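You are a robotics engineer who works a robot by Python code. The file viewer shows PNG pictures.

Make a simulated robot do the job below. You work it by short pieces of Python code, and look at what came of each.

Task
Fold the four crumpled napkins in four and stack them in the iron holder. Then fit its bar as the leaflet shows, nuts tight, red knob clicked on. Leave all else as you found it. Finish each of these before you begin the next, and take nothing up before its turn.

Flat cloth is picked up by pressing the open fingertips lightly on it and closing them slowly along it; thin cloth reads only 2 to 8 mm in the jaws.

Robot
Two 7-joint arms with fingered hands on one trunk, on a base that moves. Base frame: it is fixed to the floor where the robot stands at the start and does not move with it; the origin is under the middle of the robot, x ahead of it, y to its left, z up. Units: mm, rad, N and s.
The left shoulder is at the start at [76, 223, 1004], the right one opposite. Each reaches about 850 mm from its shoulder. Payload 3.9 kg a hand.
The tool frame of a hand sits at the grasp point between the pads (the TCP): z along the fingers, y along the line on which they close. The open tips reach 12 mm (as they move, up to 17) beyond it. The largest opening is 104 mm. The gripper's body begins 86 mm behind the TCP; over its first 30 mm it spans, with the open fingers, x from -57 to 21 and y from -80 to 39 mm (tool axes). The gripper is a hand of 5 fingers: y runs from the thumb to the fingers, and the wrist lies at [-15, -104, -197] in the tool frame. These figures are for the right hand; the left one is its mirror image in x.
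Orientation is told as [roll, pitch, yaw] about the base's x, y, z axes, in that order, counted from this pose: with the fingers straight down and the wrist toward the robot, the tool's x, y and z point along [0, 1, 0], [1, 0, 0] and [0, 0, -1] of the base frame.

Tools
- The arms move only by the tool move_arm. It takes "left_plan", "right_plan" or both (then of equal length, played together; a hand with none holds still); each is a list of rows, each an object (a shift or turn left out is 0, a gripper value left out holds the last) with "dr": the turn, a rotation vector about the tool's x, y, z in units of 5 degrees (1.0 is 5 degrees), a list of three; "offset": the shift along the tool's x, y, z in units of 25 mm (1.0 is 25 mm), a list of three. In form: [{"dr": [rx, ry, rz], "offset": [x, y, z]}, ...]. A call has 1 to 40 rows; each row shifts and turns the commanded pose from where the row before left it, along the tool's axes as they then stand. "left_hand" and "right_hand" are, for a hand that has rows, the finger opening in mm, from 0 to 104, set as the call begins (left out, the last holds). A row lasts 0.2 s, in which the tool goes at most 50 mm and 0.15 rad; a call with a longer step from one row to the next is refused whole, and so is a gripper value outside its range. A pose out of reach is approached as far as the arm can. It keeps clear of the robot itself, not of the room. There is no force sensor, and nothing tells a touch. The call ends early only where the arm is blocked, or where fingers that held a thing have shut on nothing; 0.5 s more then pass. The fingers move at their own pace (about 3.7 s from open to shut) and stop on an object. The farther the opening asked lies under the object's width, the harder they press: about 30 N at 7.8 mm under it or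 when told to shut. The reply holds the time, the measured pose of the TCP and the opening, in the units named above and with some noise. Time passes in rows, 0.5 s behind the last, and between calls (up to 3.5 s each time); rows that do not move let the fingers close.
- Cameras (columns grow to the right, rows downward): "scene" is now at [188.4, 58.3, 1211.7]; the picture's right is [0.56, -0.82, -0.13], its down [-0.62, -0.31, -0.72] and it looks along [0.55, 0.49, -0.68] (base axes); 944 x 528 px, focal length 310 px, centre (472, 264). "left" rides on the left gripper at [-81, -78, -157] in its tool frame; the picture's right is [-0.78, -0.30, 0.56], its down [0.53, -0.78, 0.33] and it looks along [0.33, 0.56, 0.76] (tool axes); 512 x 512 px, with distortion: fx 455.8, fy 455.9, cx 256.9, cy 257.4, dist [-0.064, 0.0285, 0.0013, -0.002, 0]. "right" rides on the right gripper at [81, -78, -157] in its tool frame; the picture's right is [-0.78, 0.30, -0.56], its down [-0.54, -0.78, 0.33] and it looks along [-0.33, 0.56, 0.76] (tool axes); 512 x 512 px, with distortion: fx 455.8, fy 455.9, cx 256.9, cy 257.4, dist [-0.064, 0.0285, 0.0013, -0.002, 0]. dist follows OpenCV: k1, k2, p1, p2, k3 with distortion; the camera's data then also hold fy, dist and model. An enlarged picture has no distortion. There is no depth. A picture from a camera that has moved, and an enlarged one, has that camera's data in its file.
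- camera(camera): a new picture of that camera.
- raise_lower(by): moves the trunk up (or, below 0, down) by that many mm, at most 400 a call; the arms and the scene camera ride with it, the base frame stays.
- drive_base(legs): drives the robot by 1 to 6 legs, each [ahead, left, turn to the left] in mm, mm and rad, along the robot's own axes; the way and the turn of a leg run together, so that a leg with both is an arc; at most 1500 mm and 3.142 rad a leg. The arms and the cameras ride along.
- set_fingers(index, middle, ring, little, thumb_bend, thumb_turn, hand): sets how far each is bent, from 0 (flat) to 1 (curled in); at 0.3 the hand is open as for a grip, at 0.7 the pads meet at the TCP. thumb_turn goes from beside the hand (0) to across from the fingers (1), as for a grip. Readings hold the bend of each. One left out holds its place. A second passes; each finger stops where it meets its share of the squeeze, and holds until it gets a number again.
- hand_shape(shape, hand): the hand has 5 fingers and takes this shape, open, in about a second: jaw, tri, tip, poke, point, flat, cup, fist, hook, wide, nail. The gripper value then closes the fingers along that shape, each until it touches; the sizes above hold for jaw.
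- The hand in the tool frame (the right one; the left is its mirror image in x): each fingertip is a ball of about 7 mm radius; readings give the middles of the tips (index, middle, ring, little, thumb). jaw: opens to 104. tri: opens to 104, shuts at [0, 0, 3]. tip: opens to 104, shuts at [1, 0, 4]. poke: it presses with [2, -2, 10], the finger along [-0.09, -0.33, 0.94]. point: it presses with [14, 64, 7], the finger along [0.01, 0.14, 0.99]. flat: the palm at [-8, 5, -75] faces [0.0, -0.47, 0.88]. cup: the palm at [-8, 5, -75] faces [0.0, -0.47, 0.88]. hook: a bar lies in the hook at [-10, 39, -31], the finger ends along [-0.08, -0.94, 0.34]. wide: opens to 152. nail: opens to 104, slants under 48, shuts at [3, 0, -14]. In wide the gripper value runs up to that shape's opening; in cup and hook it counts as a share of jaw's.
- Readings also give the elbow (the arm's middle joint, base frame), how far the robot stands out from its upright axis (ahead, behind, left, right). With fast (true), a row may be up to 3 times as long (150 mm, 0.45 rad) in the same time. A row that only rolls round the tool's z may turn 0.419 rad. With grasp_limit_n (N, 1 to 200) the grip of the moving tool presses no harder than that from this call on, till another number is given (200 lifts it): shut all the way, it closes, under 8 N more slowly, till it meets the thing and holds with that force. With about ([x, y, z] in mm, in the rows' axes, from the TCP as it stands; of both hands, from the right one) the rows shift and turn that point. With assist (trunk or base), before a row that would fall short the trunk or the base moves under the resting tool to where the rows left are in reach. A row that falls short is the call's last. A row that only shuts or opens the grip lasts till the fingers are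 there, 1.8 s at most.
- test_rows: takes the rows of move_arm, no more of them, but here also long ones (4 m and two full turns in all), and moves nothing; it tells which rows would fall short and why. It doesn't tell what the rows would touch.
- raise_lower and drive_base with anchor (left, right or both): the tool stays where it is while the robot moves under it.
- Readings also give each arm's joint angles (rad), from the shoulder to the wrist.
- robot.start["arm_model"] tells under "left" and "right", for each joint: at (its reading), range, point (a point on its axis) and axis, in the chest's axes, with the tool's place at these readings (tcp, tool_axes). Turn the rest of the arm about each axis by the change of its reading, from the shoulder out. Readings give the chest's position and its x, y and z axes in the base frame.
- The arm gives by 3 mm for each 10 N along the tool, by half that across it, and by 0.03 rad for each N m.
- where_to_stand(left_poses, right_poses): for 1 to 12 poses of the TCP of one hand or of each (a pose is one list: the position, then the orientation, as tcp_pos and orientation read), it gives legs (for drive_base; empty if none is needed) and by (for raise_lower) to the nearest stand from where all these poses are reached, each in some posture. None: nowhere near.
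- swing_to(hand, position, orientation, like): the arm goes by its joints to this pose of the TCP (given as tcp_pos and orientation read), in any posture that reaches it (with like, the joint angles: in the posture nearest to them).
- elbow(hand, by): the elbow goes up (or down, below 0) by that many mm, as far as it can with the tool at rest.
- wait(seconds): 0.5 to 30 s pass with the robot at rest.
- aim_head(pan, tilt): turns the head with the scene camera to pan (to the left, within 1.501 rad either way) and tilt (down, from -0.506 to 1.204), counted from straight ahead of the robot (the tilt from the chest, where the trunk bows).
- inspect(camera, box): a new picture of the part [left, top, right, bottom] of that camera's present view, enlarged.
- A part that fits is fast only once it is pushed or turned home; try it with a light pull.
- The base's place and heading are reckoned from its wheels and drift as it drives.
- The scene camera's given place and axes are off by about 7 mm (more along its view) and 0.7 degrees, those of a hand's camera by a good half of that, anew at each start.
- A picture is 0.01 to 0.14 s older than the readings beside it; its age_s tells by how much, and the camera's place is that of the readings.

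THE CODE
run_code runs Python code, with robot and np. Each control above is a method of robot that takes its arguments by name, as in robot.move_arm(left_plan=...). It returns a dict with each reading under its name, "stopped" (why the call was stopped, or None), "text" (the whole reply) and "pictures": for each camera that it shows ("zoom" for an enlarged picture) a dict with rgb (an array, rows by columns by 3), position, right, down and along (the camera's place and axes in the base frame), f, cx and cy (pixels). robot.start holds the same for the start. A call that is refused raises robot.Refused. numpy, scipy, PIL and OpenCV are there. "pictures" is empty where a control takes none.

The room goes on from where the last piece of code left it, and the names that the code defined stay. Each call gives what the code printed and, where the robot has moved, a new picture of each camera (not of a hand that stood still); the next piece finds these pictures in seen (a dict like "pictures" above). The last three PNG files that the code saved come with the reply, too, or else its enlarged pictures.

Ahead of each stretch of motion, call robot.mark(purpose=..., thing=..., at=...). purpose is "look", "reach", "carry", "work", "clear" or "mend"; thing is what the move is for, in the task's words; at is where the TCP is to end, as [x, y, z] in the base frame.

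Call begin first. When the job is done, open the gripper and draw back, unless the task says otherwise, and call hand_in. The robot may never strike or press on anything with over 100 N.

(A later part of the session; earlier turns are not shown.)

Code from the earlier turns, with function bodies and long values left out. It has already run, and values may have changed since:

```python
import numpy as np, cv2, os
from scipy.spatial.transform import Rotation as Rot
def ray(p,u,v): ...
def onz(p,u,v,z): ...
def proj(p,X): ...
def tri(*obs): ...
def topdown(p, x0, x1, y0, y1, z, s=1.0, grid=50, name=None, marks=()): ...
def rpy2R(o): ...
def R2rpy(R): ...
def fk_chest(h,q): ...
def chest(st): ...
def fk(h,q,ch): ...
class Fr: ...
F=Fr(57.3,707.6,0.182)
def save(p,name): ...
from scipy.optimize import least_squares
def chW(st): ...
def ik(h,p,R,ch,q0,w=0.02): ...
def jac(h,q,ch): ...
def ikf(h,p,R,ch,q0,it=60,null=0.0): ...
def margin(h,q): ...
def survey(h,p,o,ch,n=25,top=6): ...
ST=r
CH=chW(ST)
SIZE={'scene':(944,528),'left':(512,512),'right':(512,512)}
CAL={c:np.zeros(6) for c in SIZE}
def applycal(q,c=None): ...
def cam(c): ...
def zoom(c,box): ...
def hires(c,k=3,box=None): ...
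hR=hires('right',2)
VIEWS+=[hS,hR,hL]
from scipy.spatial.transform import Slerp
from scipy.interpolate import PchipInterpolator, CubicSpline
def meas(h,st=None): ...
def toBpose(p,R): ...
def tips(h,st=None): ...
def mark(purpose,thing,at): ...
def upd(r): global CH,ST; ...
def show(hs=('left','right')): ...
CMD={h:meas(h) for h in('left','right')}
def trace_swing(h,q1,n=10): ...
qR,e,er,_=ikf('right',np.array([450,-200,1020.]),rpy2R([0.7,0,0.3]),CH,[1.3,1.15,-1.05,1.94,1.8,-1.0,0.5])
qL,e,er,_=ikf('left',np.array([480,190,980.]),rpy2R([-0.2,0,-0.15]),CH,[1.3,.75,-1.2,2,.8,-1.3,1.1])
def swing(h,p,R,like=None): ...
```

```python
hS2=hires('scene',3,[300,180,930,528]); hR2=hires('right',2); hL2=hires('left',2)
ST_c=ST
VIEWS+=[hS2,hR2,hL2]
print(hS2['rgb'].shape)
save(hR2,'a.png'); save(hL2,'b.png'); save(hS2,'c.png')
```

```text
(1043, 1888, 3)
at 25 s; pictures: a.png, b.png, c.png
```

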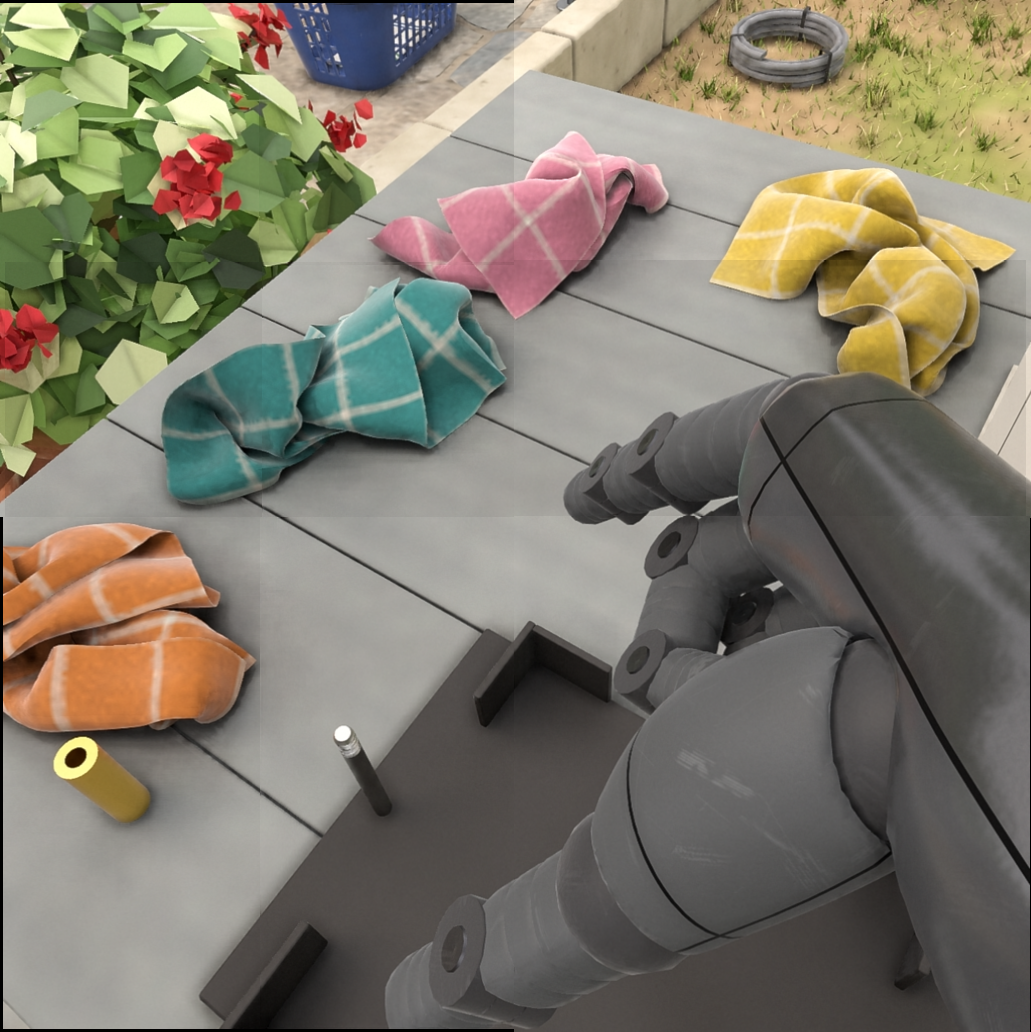

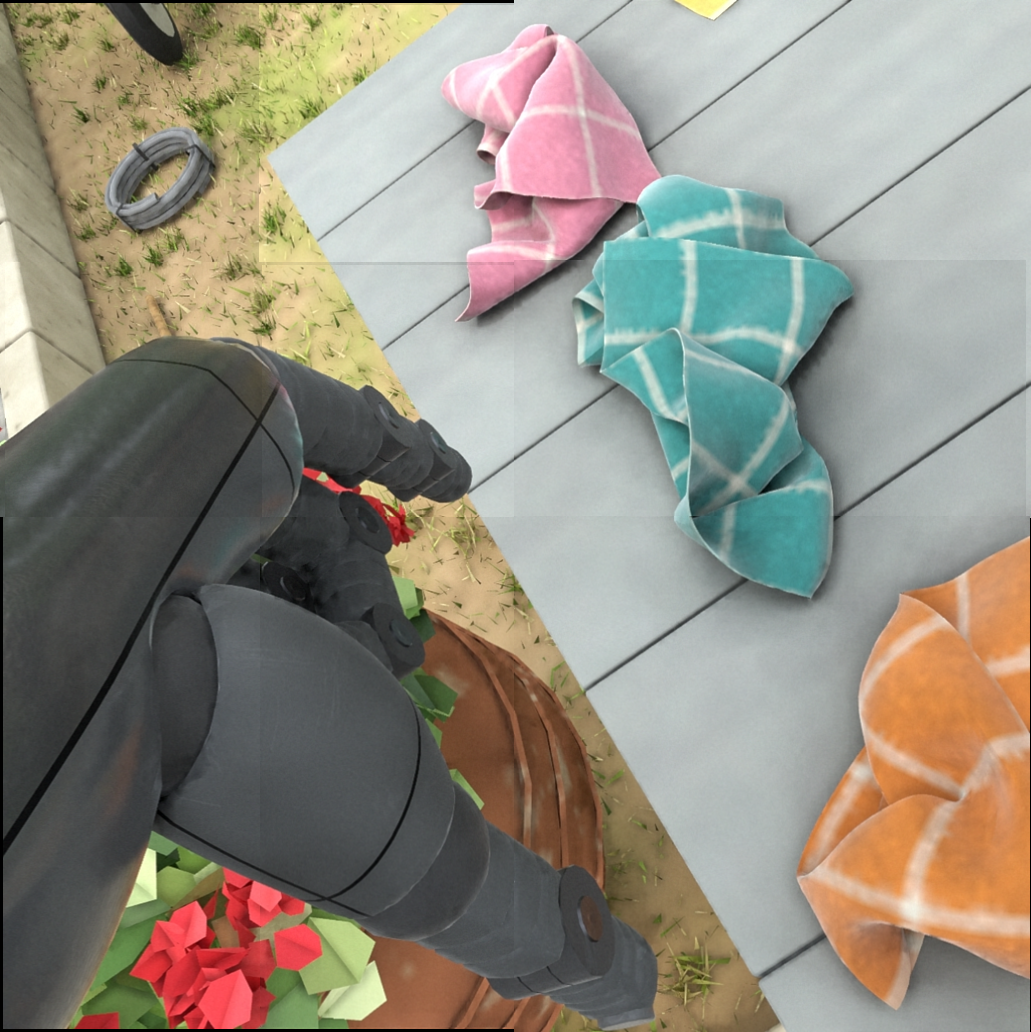

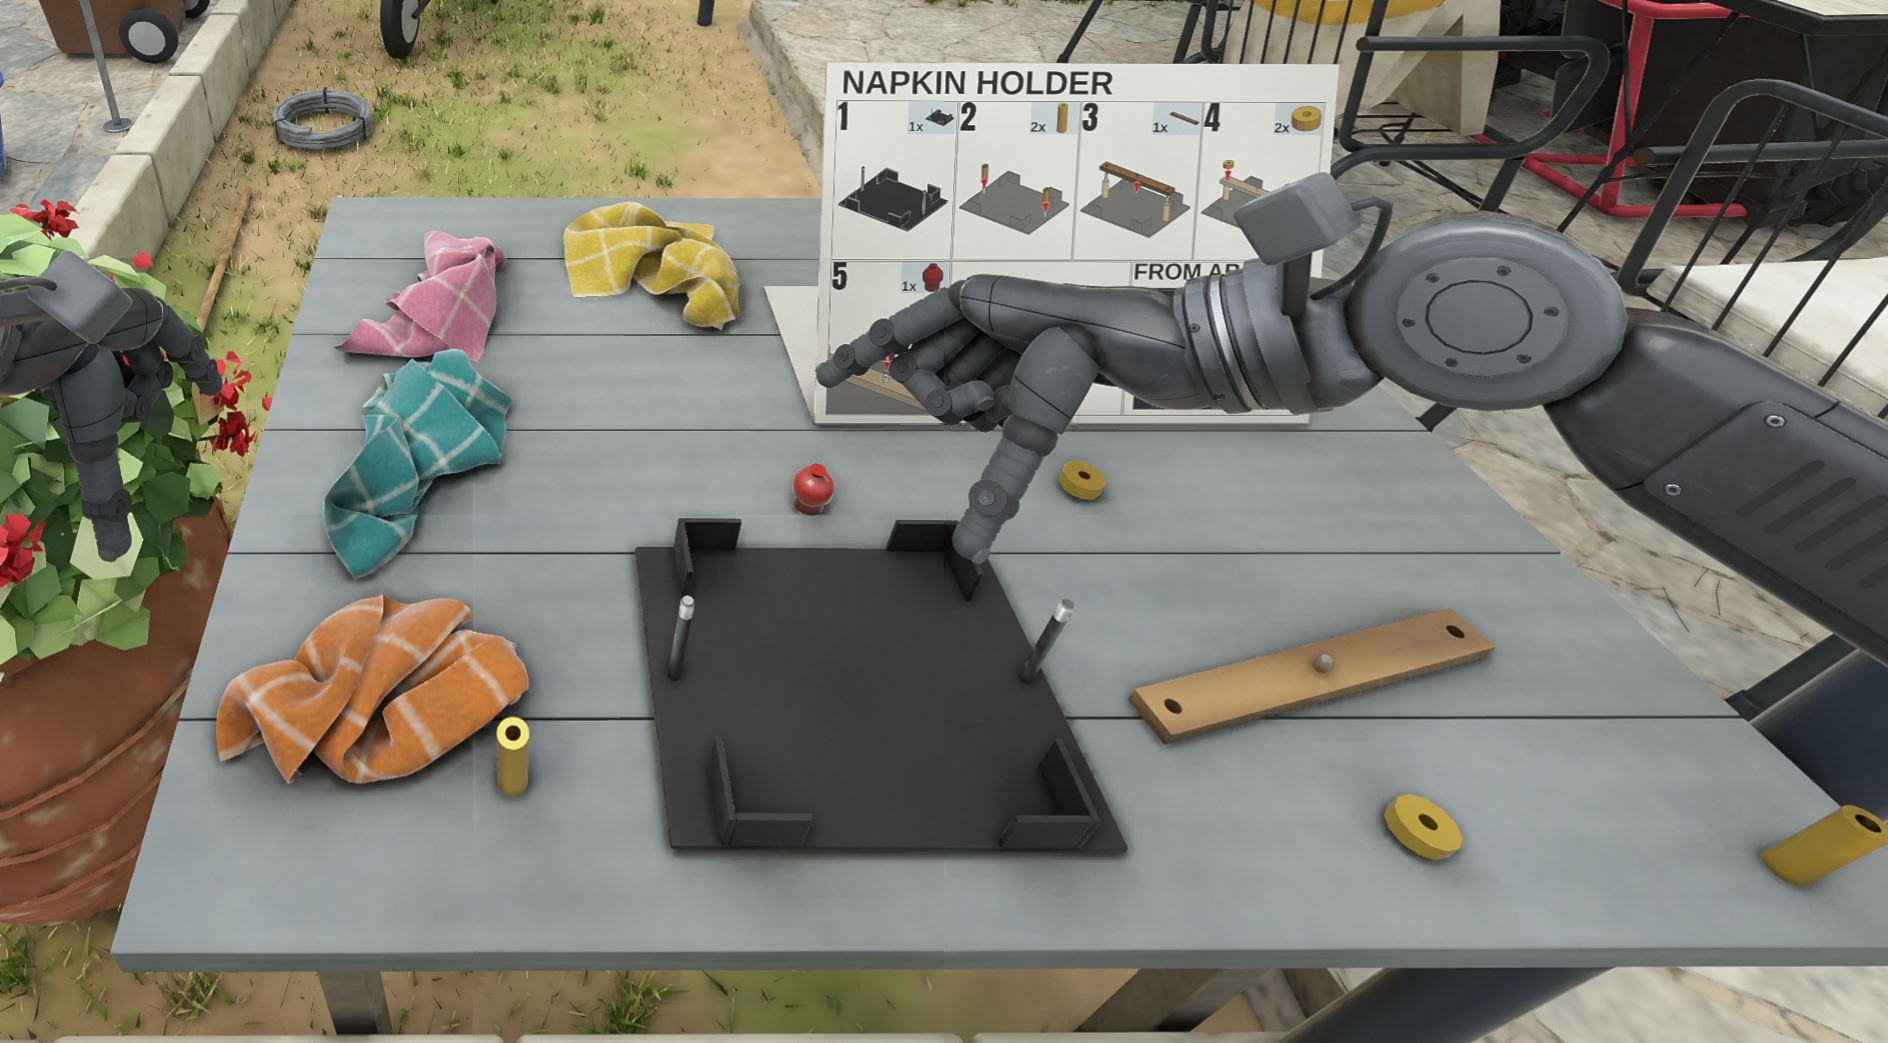

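```python
zTc=VIEWS[4]; zHc=VIEWS[5]; AS=VIEWS[0]
OBS=[]
def addobs(v,d):
    for k,uv in d.items(): OBS.append((v,k,np.array(uv,float)))
addobs(hR,dict(pinkL=(299,240),yelC=(590,364),T1=(177,596),T2=(397,348),oTip=(206,654),slv=(287,966),hFL=(502,736),tFL=(394,3),t_s2=(25,463),t_s3=(155,299),t_s4=(257,178),t_s5=(333,77),pX=(492,292),yX=(655,335),tX=(363,513),tX2=(248,516)))
addobs(hR2,dict(pinkL=(369,239),pinkN=(516,318),yelC=(710,281),T1=(179,500),T2=(398,278),oTip=(173,533),slv=(76,758),rodL=(344,734),hFL=(485,629),hNL=(199,997),tFL=(530,70),t_s2=(107,418),t_s3=(243,307),t_s4=(355,213),t_s5=(451,136),pX=(527,221),yX=(790,227),tX=(346,414),tX2=(241,427),yFR=(1015,248)))
addobs(hL2,dict(pinkL=(457,321),T1=(811,597),T2=(604,241),yelC=(713,19),tFL=(267,157),t_s1=(759,978),t_s2=(586,691),t_s3=(469,491),t_s4=(383,348),t_s5=(318,240),pX=(581,111),tX=(792,347),tX2=(738,485),oTip=(899,594),oC=(899,1009),oX=(913,912)))
addobs(hS2,dict(pinkL=(335,349),T1=(356,577),T2=(413,359),yelC=(572,296),tFL=(329,198),t_s1=(179,719),t_s2=(228,553),t_s3=(265,430),t_s4=(293,334),t_s5=(315,259),t_NL=(112,953),pX=(462,293),yX=(605,250),tX=(441,455),tX2=(373,513),oTip=(382,596),oC=(222,762),oX=(249,700),slv=(513,733),rodL=(686,601),hFL=(637,548),hNL=(671,847),yFR=(713,226),pinkN=(478,362),hNR=(1127,849),rodR=(1066,605)))
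addobs(zHc,dict(hFL=(136,129),hNL=(188,487),hNR=(782,490),rodL=(218,183),rodR=(728,188)))
addobs(AS,dict(slv=(474,361),t_NL=(296,455)))
addobs(zTc,dict(pinkL=(187,91),T1=(69,488),T2=(303,209),t_s3=(28,144),t_s4=(131,21),pX=(398,162),tX=(273,392),tX2=(146,390)))
KNOWN={'Ri':tips('right',ST_c)[0],'Rt':tips('right',ST_c)[4],'Li':tips('left',ST_c)[0],'Lt':tips('left',ST_c)[4]}
addobs(hS2,dict(Ri=(829,375),Rt=(969,542),Li=(211,381),Lt=(113,543)))
def camoff(v,x):
    raw=v['raw']; M=np.stack([raw['right'],raw['down'],raw['along']],1); U,_,Vt=np.linalg.svd(M); M=U@Vt
    M2=M@Rot.from_rotvec(x[3:]).as_matrix()
    q={k:v[k] for k in('f','cx','cy','fy','dist') if k in v}; q.update(position=raw['position']+M@x[:3],right=M2[:,0],down=M2[:,1],along=M2[:,2]); return q
def bundle(OBS,KNOWN={},px=1.5,verbose=True):
    names=sorted({k for _,k,_ in OBS}); vs=[]
    for v,_,_ in OBS:
        if not any(v is w for w in vs): vs.append(v)
    X0=[]
    for n in names:
        ob=[(applycal(v),*uv) for v,k,uv in OBS if k==n]
        X0.append(KNOWN[n] if n in KNOWN else (tri(*ob)[0] if len(ob)>1 else onz(*ob[0],810)))
    cs=list(SIZE); nv=len(vs)
    grp=[(np.array([names.index(k) for w,k,_ in OBS if w is v]),np.array([uv for w,_,uv in OBS if w is v])) for v in vs]
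    onT=[i for i,n in enumerate(names) if n.startswith('t_') or n=='tFL']
    sg={'scene':np.array([4,4,6,.008,.008,.008]),'left':np.array([2.5,2.5,3.5,.005,.005,.005])}; sg['right']=sg['left']
    sv=np.array([.6,.6,.6,.0015,.0015,.0015])
    def f(x):
        C=x[:18].reshape(3,6); V=x[18:18+6*nv].reshape(nv,6); zt=x[18+6*nv]; X=x[19+6*nv:].reshape(-1,3); res=[]
        for i,v in enumerate(vs):
            c=cs.index(v['cam']); q=camoff(v,C[c]*sg[v['cam']]+V[i]*sv)
            res.append(((np.atleast_2d(proj(q,X[grp[i][0]]))-grp[i][1])/px).ravel())
        res+= [C.ravel(),V.ravel(),(X[onT,2]-zt)/.4]+[(X[names.index(n)]-KNOWN[n])/1.5 for n in KNOWN if n in names]
        return np.concatenate(res)
    x0=np.r_[np.concatenate([CAL[c]/sg[c] for c in cs]),np.zeros(6*nv),810,np.ravel(X0)]
    s=least_squares(f,x0,loss='soft_l1',f_scale=2.0,x_scale='jac')
    cov=np.linalg.pinv(s.jac.T@s.jac); sd=np.sqrt(np.diag(cov))
    for i,c in enumerate(cs):
        CAL[c]=s.x[6*i:6*i+6]*sg[c]
        if verbose: print(c,CAL[c][:3].round(1),CAL[c][3:].round(4),'sd',(sd[6*i:6*i+3]*sg[c][:3]).round(1),(sd[6*i+3:6*i+6]*sg[c][3:]).round(4))
    zt=s.x[18+6*nv]; X=s.x[19+6*nv:].reshape(-1,3)
    rr=f(s.x)[:2*len(OBS)].reshape(-1,2)*px
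    print('zt %.1f +- %.1f'%(zt,sd[18+6*nv]),'rms px',np.sqrt((rr**2).mean()).round(2),'max',np.abs(rr).max().round(1))
    return dict(zip(names,X)),zt
PT,ZT=bundle(OBS,KNOWN)
for k,v in PT.items(): print(k,v.round(1))
print(KNOWN)
```

```text
scene [ 6.1 -2.  -2. ] [-0.003  0.001 -0.007] sd [2.  1.6 1.8] [0.003 0.003 0.003]
left [1.8 0.9 0.4] [-0.005  0.003  0.004] sd [1.5 1.5 1.6] [0.003 0.003 0.003]
right [-3.3 -3.  -0.6] [ 0.002  0.001 -0.005] sd [1.5 1.4 1.6] [0.003 0.003 0.003]
zt 800.0 +- 1.7 rms px 1.18 max 8.4
Li [538.  180.9 979.4]
Lt [420.5 199.4 977.5]
Ri [ 506.1 -182.4 1018.1]
Rt [ 392.9 -216.6 1018.7]
T1 [524.1 106.9 804.6]
T2 [707.9  81.3 847.9]
hFL [548.7 -94.9 806.9]
hNL [350.8 -94.7 804.1]
hNR [ 350.3 -348.1  807.3]
oC [395.2 167.8 805.2]
oTip [502.5  83.  814.9]
oX [413.  147.5 843.3]
pX [797.   44.  847.7]
pinkL [761.9 160.9 813.4]
pinkN [754.3  28.  803.1]
rodL [ 451.2 -109.3  886.2]
rodR [ 448.3 -332.8  889.3]
slv [388.4  -6.2 854.7]
tFL [1038.7  209.2  800.1]
tX [612.7  49.1 827.9]
tX2 [576.3 101.5 819.8]
t_NL [301.1 200.3 800. ]
t_s1 [423.4 202.4 800.1]
t_s2 [546.8 203.6 800. ]
t_s3 [671.1 204.7 800. ]
t_s4 [794.9 205.8 800.1]
t_s5 [918.8 207.4 800. ]
yFR [ 981.1 -225.3  803.7]
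yX [899.2 -96.8 827.3]
yelC [853.2 -64.  802.3]
{'Ri': array([ 506.314, -182.047, 1018.147]), 'Rt': array([ 393.091, -217.349, 1019.256]), 'Li': array([536.909, 180.854, 978.222]), 'Lt': array([421.176, 199.377, 977.945])}
at 25 s; pictures: none, as the robot has not moved
```

```python
VIEWS=[applycal(v) for v in VIEWS]
def asR(R): return rpy2R(R) if np.size(R)==3 else np.array(R)
def path(wps,v=200.,w=0.6,ease=True,n=None):
    """wps: {hand:[(p,R),...]} same count; returns {hand:[(p,R) per row]}"""
    hs=list(wps); K=len(wps[hs[0]])
    Ps={h:np.array([CMD[h][0]]+[np.array(a[0],float) for a in wps[h]]) for h in hs}
    Rs={}
    for h in hs:
        l=[CMD[h][1]]
        for a in wps[h]: l.append(l[-1] if a[1] is None else asR(a[1]))
        Rs[h]=Rot.from_matrix(np.array(l))
    vv=np.broadcast_to(v,(K,))
    dur=np.array([max(max(np.linalg.norm(Ps[h][i+1]-Ps[h][i])/vv[i],(Rs[h][i+1]*Rs[h][i].inv()).magnitude()/w,0.05) for h in hs) for i in range(K)])
    T=np.r_[0,np.cumsum(dur)]
    N=n or max(1,int(np.ceil(T[-1]/0.2+(1 if ease and T[-1]>0.5 else 0))))
    while True:
        wt=np.ones(N)
        if ease and N>=4: wt[0]=wt[-1]=.5
        ts=np.minimum(np.cumsum(wt)/wt.sum()*T[-1],T[-1]); out={}; ok=True
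        for h in hs:
            P=PchipInterpolator(T,Ps[h])(ts); R=Slerp(T,Rs[h])(ts)
            out[h]=[(P[i],R[i].as_matrix()) for i in range(N)]
            prev=CMD[h]
            for a in out[h]:
                if np.linalg.norm(a[0]-prev[0])>49 or Rot.from_matrix(prev[1].T@a[1]).magnitude()>.147: ok=False
                prev=a
        if ok: return out
        N+=1
def torows(h,poses,start=None):
    p,R=start or CMD[h]; rows=[]
    for P,RR in poses:
        rows.append({'offset':[float(x) for x in R.T@(P-p)/25],'dr':[float(x) for x in Rot.from_matrix(R.T@RR).as_rotvec()/np.radians(5)]}); p,R=P,RR
    return rows
def play(out,lh=None,rh=None,**kw):
    N=len(next(iter(out.values())))
    for i in range(0,N,40):
        a=dict(kw)
        for h in out: a[h+'_plan']=torows(h,out[h][i:i+40])
        if i==0:
            if lh is not None: a['left_hand']=float(lh)
            if rh is not None: a['right_hand']=float(rh)
        r=upd(robot.move_arm(**a))
        for h in out: CMD[h]=out[h][i:i+40][-1]
        if r.get('stopped'):
            for h in out: CMD[h]=meas(h)
            print(r['text'][:600]); break
    return r
def go(left=None,right=None,lh=None,rh=None,v=200.,w=0.6,n=None,ease=True,**kw):
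    wps={}
    if left: wps['left']=left
    if right: wps['right']=right
    return play(path(wps,v,w,ease,n),lh,rh,**kw)
def hold(hs,n,lh=None,rh=None,**kw): return play({h:[CMD[h]]*n for h in hs},lh,rh,**kw)
def test(left=None,right=None,v=200.,w=0.6):
    wps={}
    if left: wps['left']=left
    if right: wps['right']=right
    out=path(wps,v,w); a={h+'_plan':torows(h,out[h][:40]) for h in out}
    print(len(next(iter(out.values()))),'rows:',robot.test_rows(**a)['text'])
T1=PT['T1']; yaw=-0.2; Rg=rpy2R([-0.2,0,yaw]); u=np.array([np.cos(yaw),np.sin(yaw),0])
c=T1+14*u; c[2]=800+7+14   # ball centres 14 mm above touching
pg=c-Rg@np.array([0,0,8.5])
test(left=[(pg+[0,0,60],Rg),(pg,Rg)])
mark('reach','teal napkin corner',pg)
go(left=[(pg+[0,0,55],Rg),(pg,Rg)],lh=34,v=[70,50])
show(['left']); print(ST['left_fingertips'],ST['left_bend']); print(tips('left')[[0,4]])
```

```text
6 rows: every row is in reach
left fingertips at the last pose, as now bent (base frame): [[625.0, 908.0, 827.0], [564.0, 927.0, 874.0], [561.0, 945.0, 878.0], [559.0, 958.0, 882.0], [507.0, 910.0, 827.0]]
left p [538.2 106.  829.4] rpy [-0.197  0.003 -0.196] err [-0.   0.2  0.1] [0.004 0.002 0.004] w 34.6 q [ 1.08  0.69 -1.23  1.73  0.8  -1.04  0.92] elb [ 257.  417. 1016.]
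[[0.0, 23.8, 4.2], [8.9, -4.3, -46.8], [25.7, -6.5, -55.2], [35.9, -8.7, -61.0], [0.7, -25.3, 2.5]] [0.56, 0.93, 0.95, 0.96, 0.57, 1.0]
[[561.354 100.603 825.21 ]
 [513.397 111.164 826.887]]
at 31 s; pictures: scene, left
```

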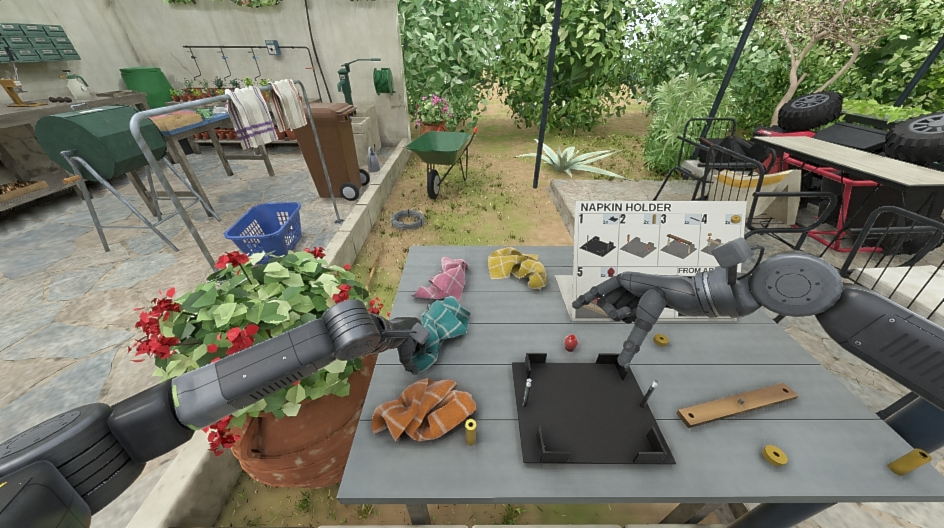

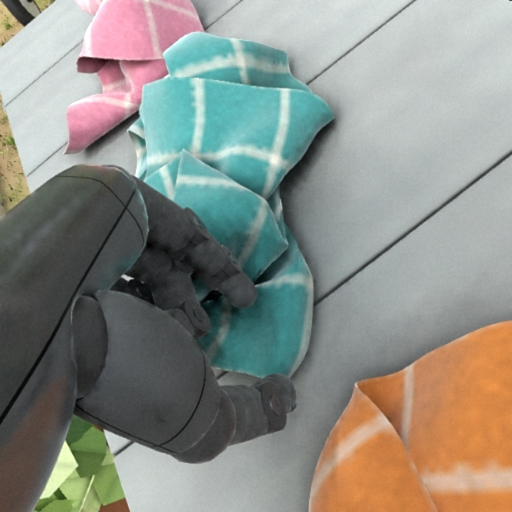

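```python
Rg=rpy2R([-0.2,-0.06,yaw]); c=T1+11*u; c[2]=808.0
pg=c-Rg@np.array([0,0,3.4])
mark('reach','teal napkin corner',pg)
go(left=[(pg,Rg)],lh=29,v=30)
show(['left']); print(ST['left_fingertips'],ST['left_bend']); print(tips('left')[[0,4]])
z1=zoom('left',[150,220,370,440]); z2=zoom('right',[40,170,180,310])
```

```text
left p [534.7 104.8 813.9] rpy [-0.197 -0.059 -0.205] err [-0.2 -0.7  2.6] [ 0.003  0.    -0.005] w 29.2 q [ 1.02  0.7  -1.23  1.76  0.69 -0.97  0.96] elb [ 247.  421. 1004.]
[[0.0, 21.0, 4.1], [8.9, -4.3, -46.8], [25.7, -6.5, -55.2], [37.3, -8.5, -62.5], [0.4, -21.6, 3.1]] [0.59, 0.93, 0.95, 0.96, 0.58, 1.0]
[[555.284  99.651 811.125]
 [513.716 108.895 809.513]]
at 32 s; pictures: scene, left, 097_zoom.png, 098_zoom.png
```

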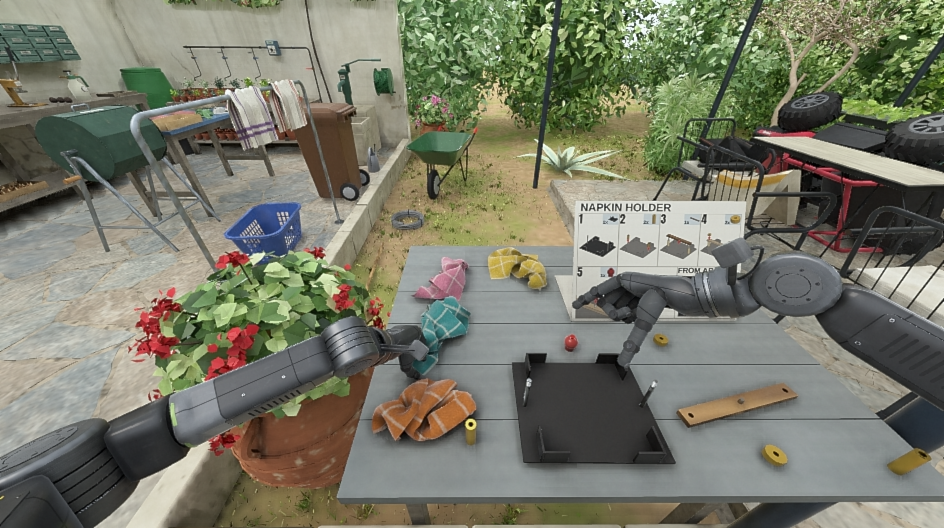

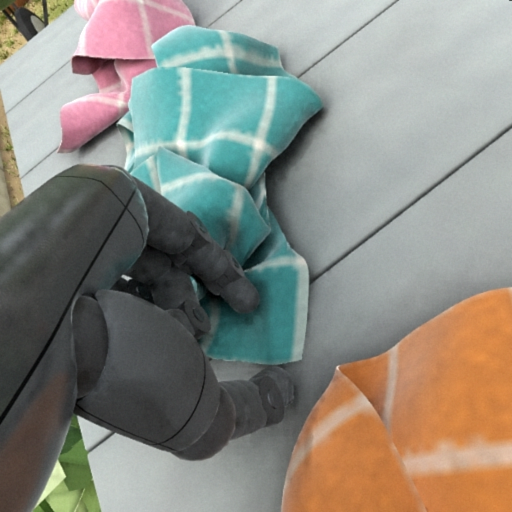

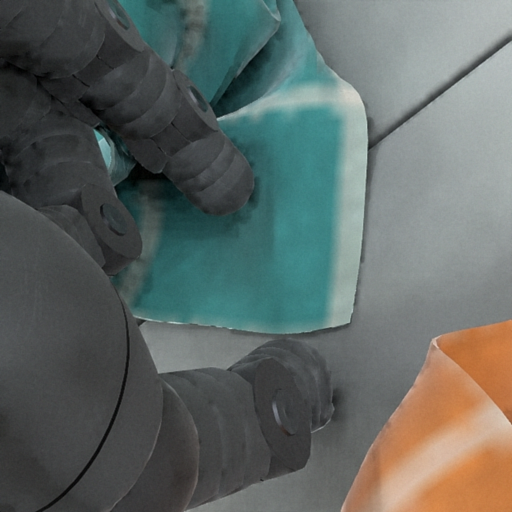

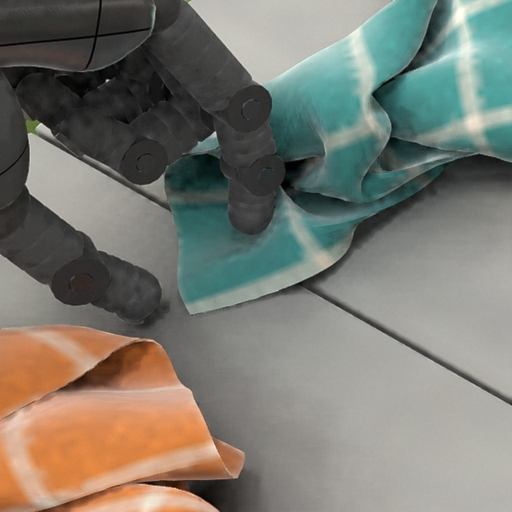

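```python
mark('reach','teal napkin corner',pg)
play({'left':[(pg+[0,0,1.0],Rg)]*6},lh=0)
show(['left']); print(ST['left_fingertips'],ST['left_bend']); print(tips('left')[[0,4]])
z1=zoom('left',[150,220,370,440]); z2=zoom('right',[40,170,180,310])
```

```text
left p [534.1 105.  814.1] rpy [-0.197 -0.058 -0.205] err [-0.7 -0.5  1.8] [ 0.003  0.001 -0.005] w 0.0 q [ 1.02  0.7  -1.23  1.76  0.7  -0.97  0.96] elb [ 246.  422. 1004.]
[[-1.7, 3.8, 3.8], [8.9, -4.3, -46.8], [25.7, -6.5, -55.2], [37.3, -8.5, -62.5], [0.7, -6.8, 3.9]] [0.7, 0.93, 0.95, 0.96, 0.7, 1.0]
[[537.535 101.787 810.932]
 [527.682 106.22  809.751]]
at 34 s; pictures: scene, left, 101_zoom.png, 102_zoom.png
```

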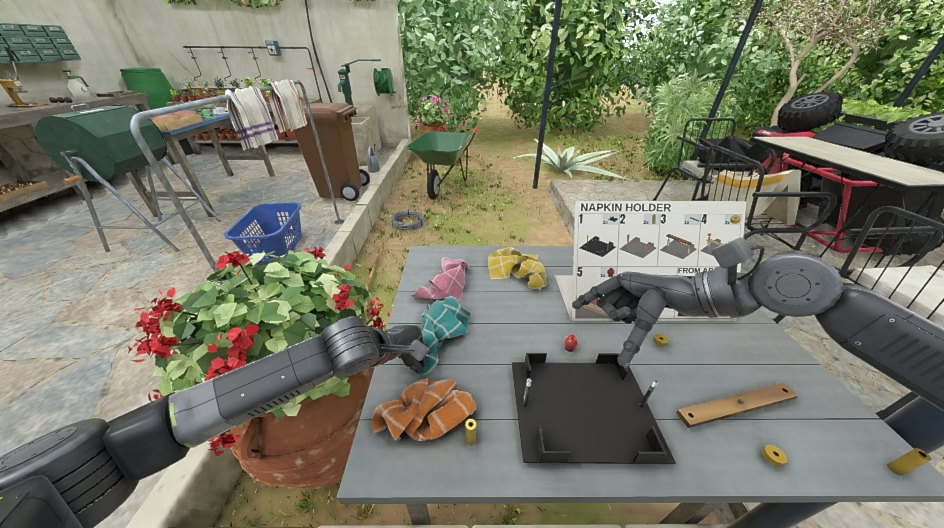

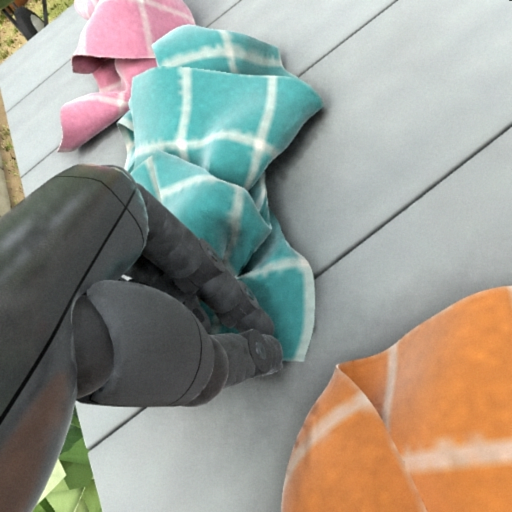

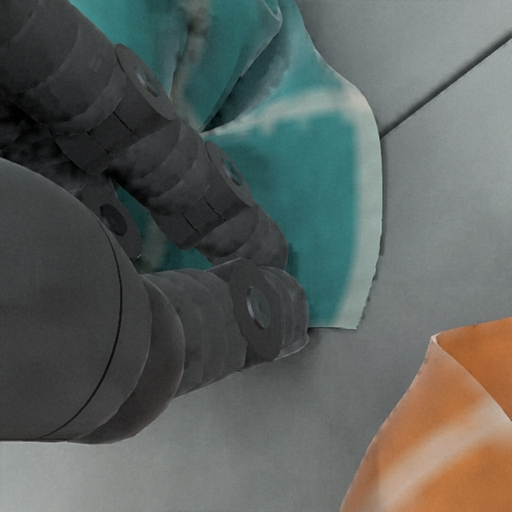

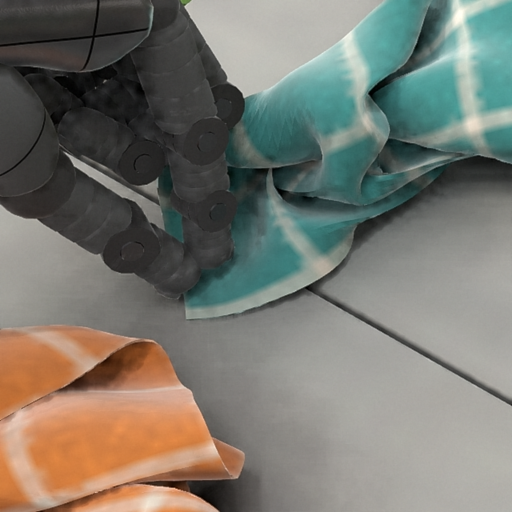

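```python
z2=zoom('right',[70,210,130,270]); z1=zoom('left',[240,300,325,385]); z3=zoom('scene',[380,335,480,390])
for z in (z1,z2,z3): print(proj(z,tips('left')[[0,4]]),z['f'])
```

```text
[[118.813 177.973]
 [139.195 328.058]] 2723.0
[[212.831 235.962]
 [139.808 276.838]] 3813.8
[[390.232 292.108]
 [365.042 332.127]] 2925.5
at 36 s; pictures: 104_zoom.png, 105_zoom.png, 106_zoom.png
```

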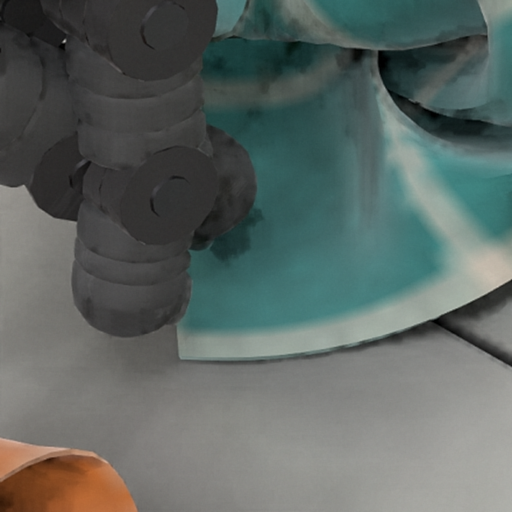

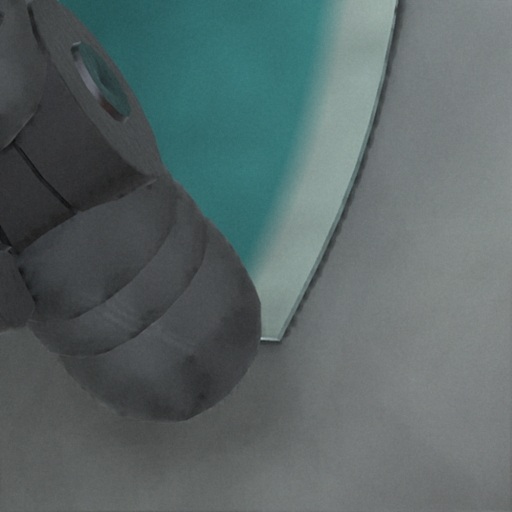

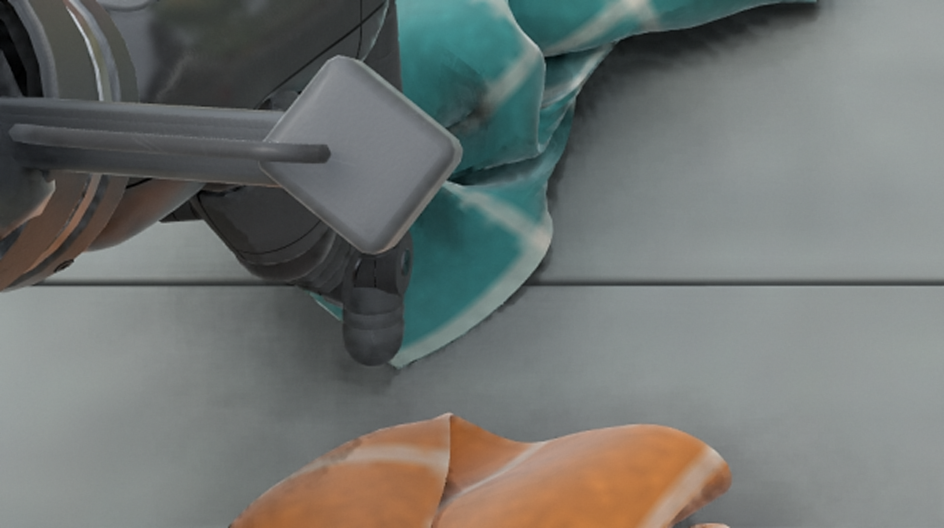

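```python
r=robot.camera(camera='left'); print(r['text'])
print(tri((z2,180,358),(z1,280,341),(z3,398,368)))
```

```text
taken
(array([524.517,  99.341, 800.881]), [0.5, 0.5, 0.2])
at 38 s; pictures: none, as the robot has not moved
```

```python
T1=np.array([524.5,99.3,801.]); yaw=-0.05; u=np.array([np.cos(yaw),np.sin(yaw),0])
Rg=rpy2R([-0.2,0.0,yaw]); c=T1+11*u; c[2]=808.0
pg=c-Rg@np.array([0,0,3.4])
mark('mend','teal napkin corner',pg)
up=CMD['left'][0]+[0,0,14]
go(left=[(up,None)],v=40)
go(left=[(pg+[0,0,14],Rg)],lh=31,n=5,grasp_limit_n=10)
print(ST['left_fingertips'],ST['left_bend'])
go(left=[(pg,Rg)],v=30)
show(['left']); print(ST['left_fingertips'],ST['left_bend']); print(tips('left')[[0,4]])
z1=zoom('left',[150,220,370,440]); z2=zoom('right',[55,195,145,285])
```

```text
[[-0.4, 22.6, 3.9], [9.3, -3.8, -47.1], [25.1, -7.5, -54.9], [36.4, -8.6, -62.0], [0.2, -24.3, 3.2]] [0.58, 0.93, 0.95, 0.96, 0.59, 1.0]
left p [534.7  98.8 813.1] rpy [-0.204  0.002 -0.055] err [-0.8 -0.7  1.8] [-0.004  0.002 -0.005] w 31.7 q [ 1.03  0.65 -1.22  1.75  0.65 -1.11  1.12] elb [ 257.  407. 1000.]
[[-0.4, 22.6, 3.9], [9.3, -3.8, -47.1], [25.1, -7.5, -54.9], [36.4, -8.6, -62.0], [-0.6, -23.3, 3.0]] [0.58, 0.93, 0.95, 0.96, 0.59, 1.0]
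[[557.198  96.329 809.317]
 [511.369  98.839 810.33 ]]
at 42 s; pictures: scene, left, 111_zoom.png, 112_zoom.png
```

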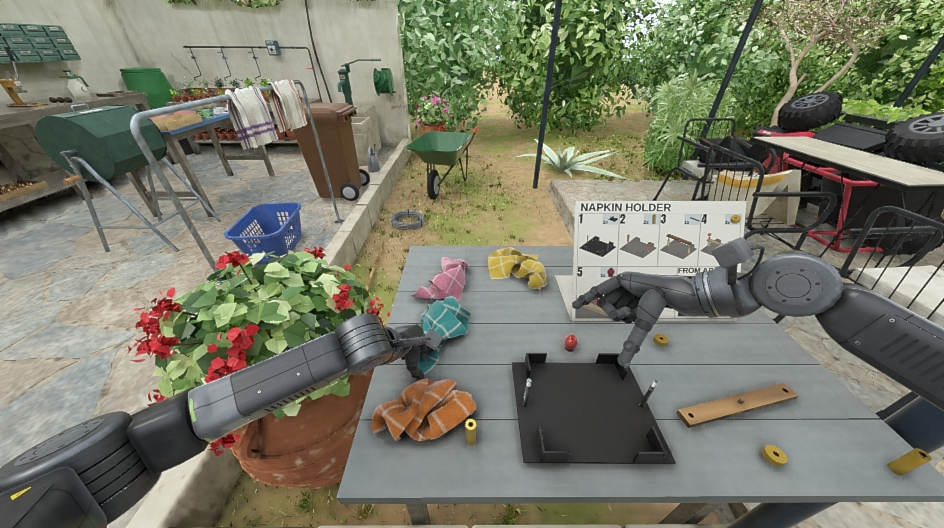

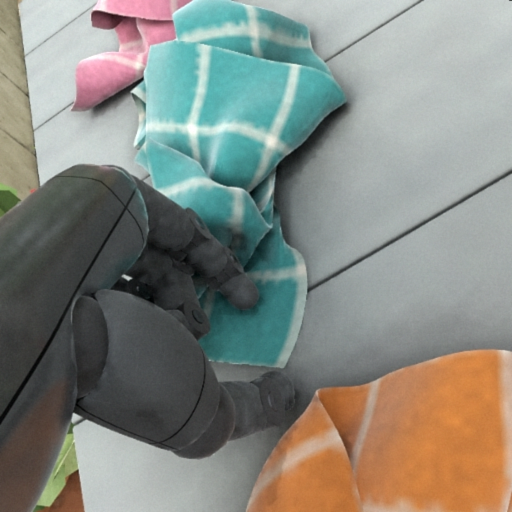

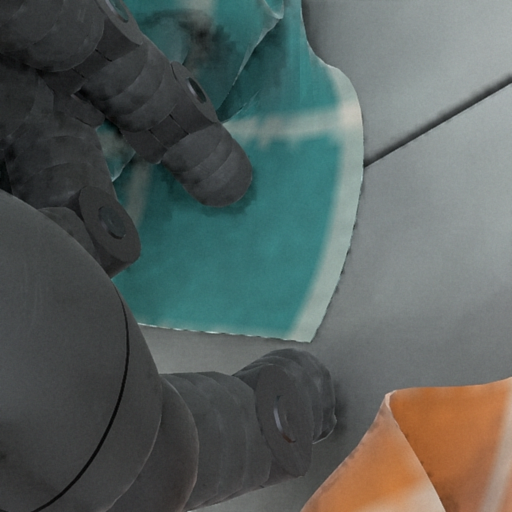

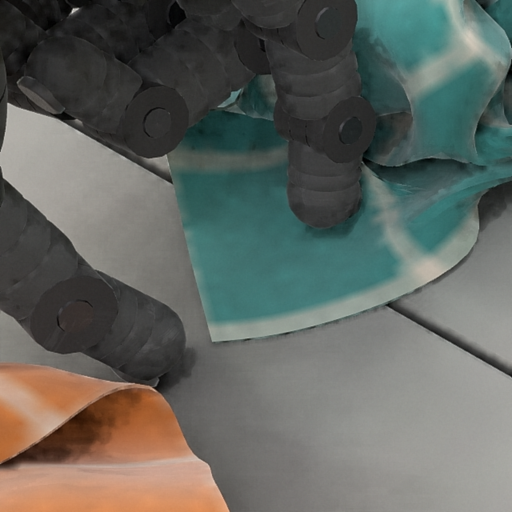

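```python
def avg(h,n=1):
    return meas(h)[0]
Rg=rpy2R([-0.2,0.045,yaw])
go(left=[(pg+[0,0,-0.5],Rg)],n=2)
show(['left']); print(ST['left_fingertips'],ST['left_bend']); print(tips('left')[[0,4]])
z2=zoom('right',[55,195,145,285])
zs=[zoom('left',[150,220,370,440]) for i in range(3)]
print([z['raw']['position'] for z in zs])
```

```text
left p [535.7  99.  814.1] rpy [-0.201  0.038 -0.049] err [ 0.1 -0.4  3.3] [-0.001 -0.007  0.001] w 29.9 q [ 1.05  0.63 -1.22  1.72  0.69 -1.13  1.1 ] elb [ 262.  403. 1002.]
[[1.2, 22.5, 4.1], [9.3, -3.8, -47.1], [25.1, -7.5, -54.9], [37.2, -8.2, -62.3], [-0.6, -23.3, 3.0]] [0.57, 0.93, 0.95, 0.96, 0.59, 1.0]
[[557.975  98.245 808.991]
 [512.242  98.942 812.167]]
[array([462.473,  53.782, 987.6  ]), array([462.553,  53.666, 987.5  ]), array([462.633,  53.549, 987.4  ])]
at 45 s; pictures: scene, 116_zoom.png, 117_zoom.png, 118_zoom.png
```

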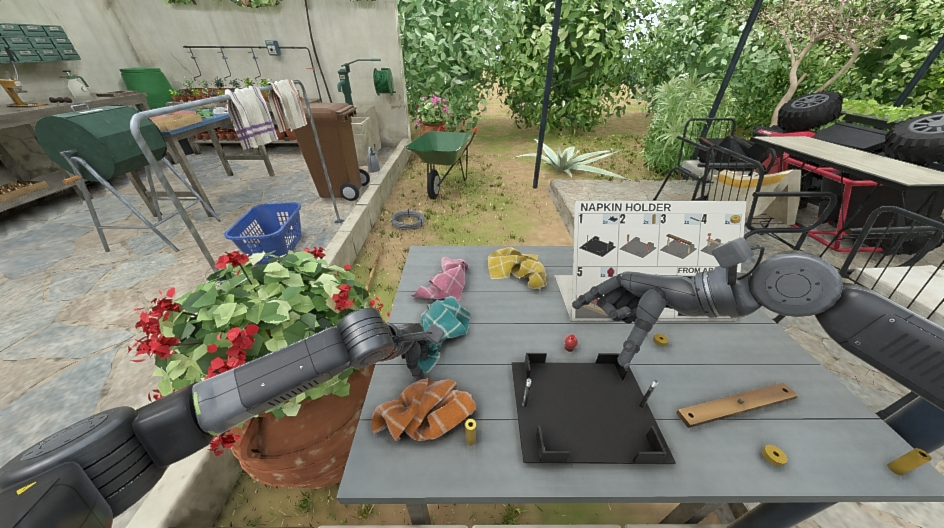

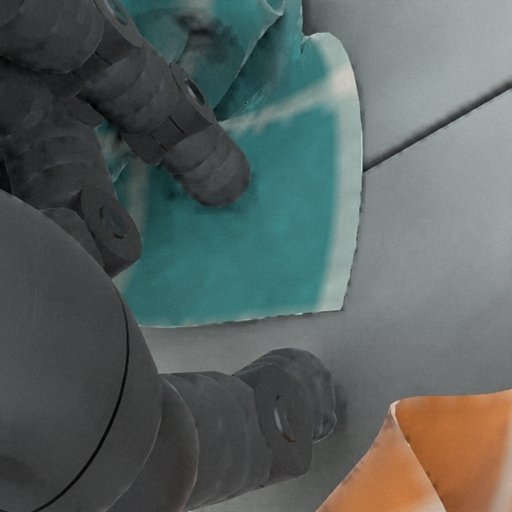

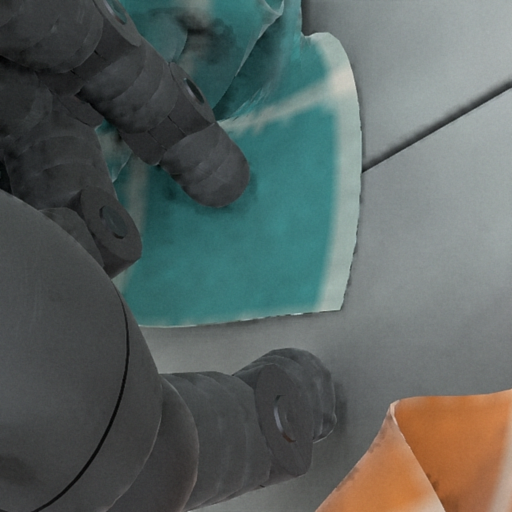

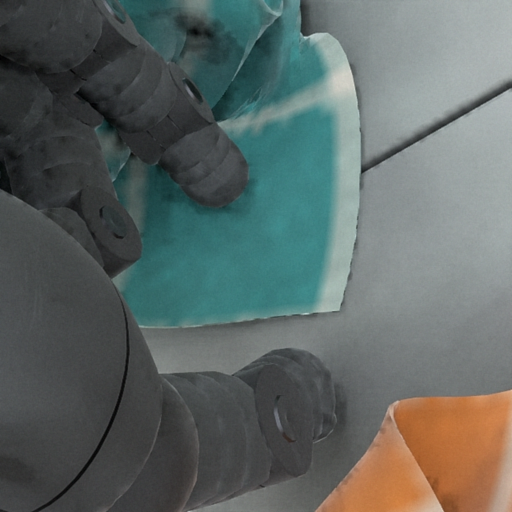

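```python
Rg=rpy2R([-0.2,-0.005,yaw])
mark('reach','teal napkin corner',pg)
go(left=[(pg+[0,0,0.0],Rg)],n=1)
hold(['left'],7,lh=0,grasp_limit_n=8)
show(['left']); print(ST['left_fingertips'],ST['left_bend']); print(tips('left')[[0,4]])
z1=zoom('left',[150,220,370,440]); z2=zoom('right',[55,195,145,285])
```

```text
left p [534.3  97.8 813.5] rpy [-0.199 -0.005 -0.049] err [-1.2 -1.6  2.2] [ 0.001 -0.     0.001] w 0.0 q [ 1.03  0.64 -1.22  1.76  0.63 -1.12  1.13] elb [256. 406. 999.]
[[-8.2, 1.3, 4.6], [9.2, -1.7, -59.1], [24.8, -3.3, -66.2], [37.2, -6.4, -71.2], [1.9, -4.6, 3.5]] [0.71, 1.0, 1.0, 1.0, 0.7, 1.0]
[[535.202  88.803 810.618]
 [529.809  99.197 809.671]]
at 52 s; pictures: scene, left, 122_zoom.png, 123_zoom.png
```

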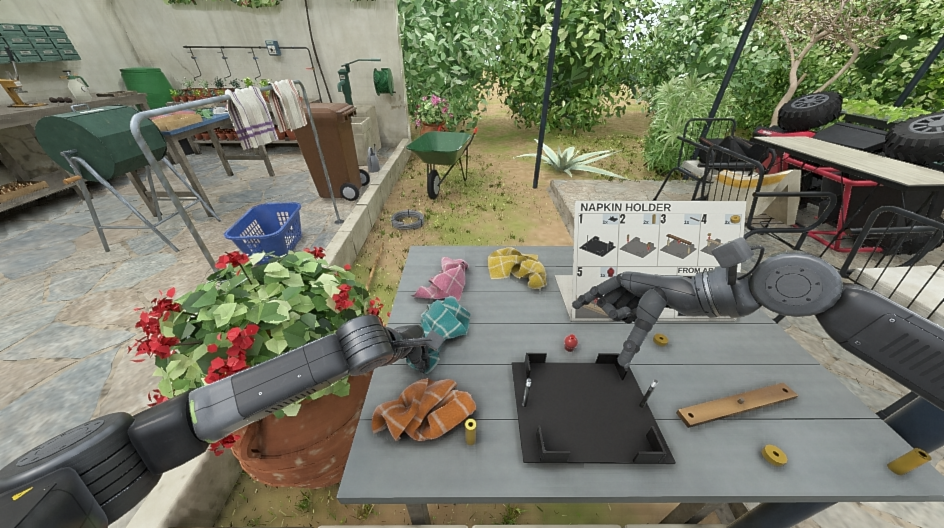

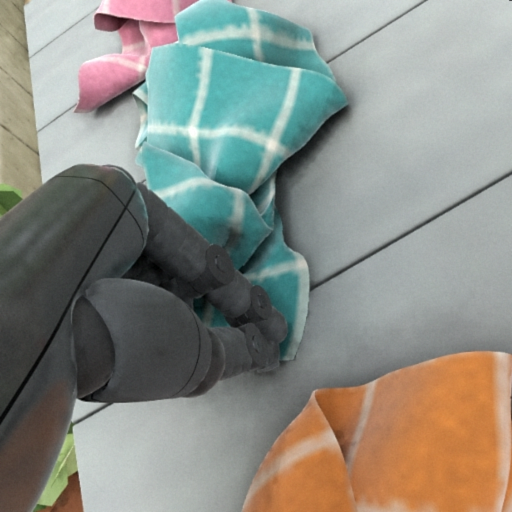

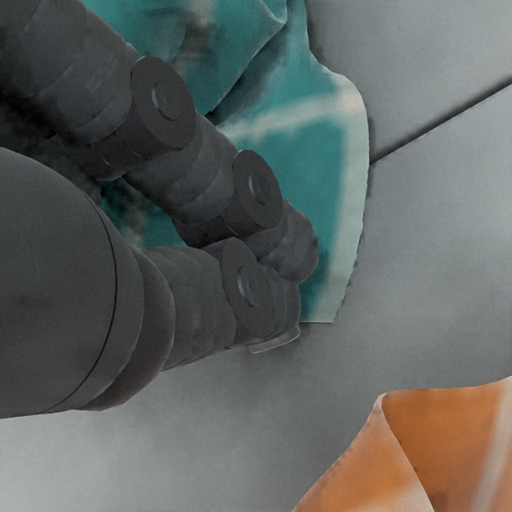

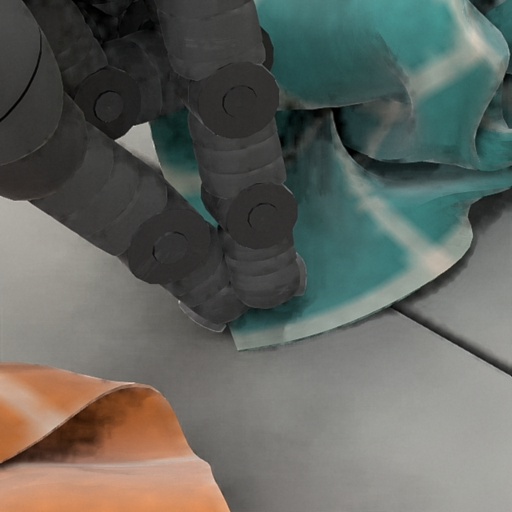

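```python
Rg=rpy2R([0,0.0,yaw])
mark('mend','teal napkin corner',pg+[0,0,50])
go(left=[(pg+[0,0,50],Rg)],lh=31,v=80)
upd(robot.hand_shape(shape='tri',hand='left')); print(ST['left_width'],ST['left_fingertips'])
zc=zoom('left',[200,190,400,390]); zc2=zoom('right',[55,195,145,285])
```

```text
101.5 [[-6.9, 58.4, 3.1], [9.3, 55.1, 4.0], [25.1, -6.5, -55.2], [36.8, -8.7, -62.1], [0.1, -59.2, 2.6]]
at 55 s; pictures: scene, left, 127_zoom.png, 128_zoom.png
```

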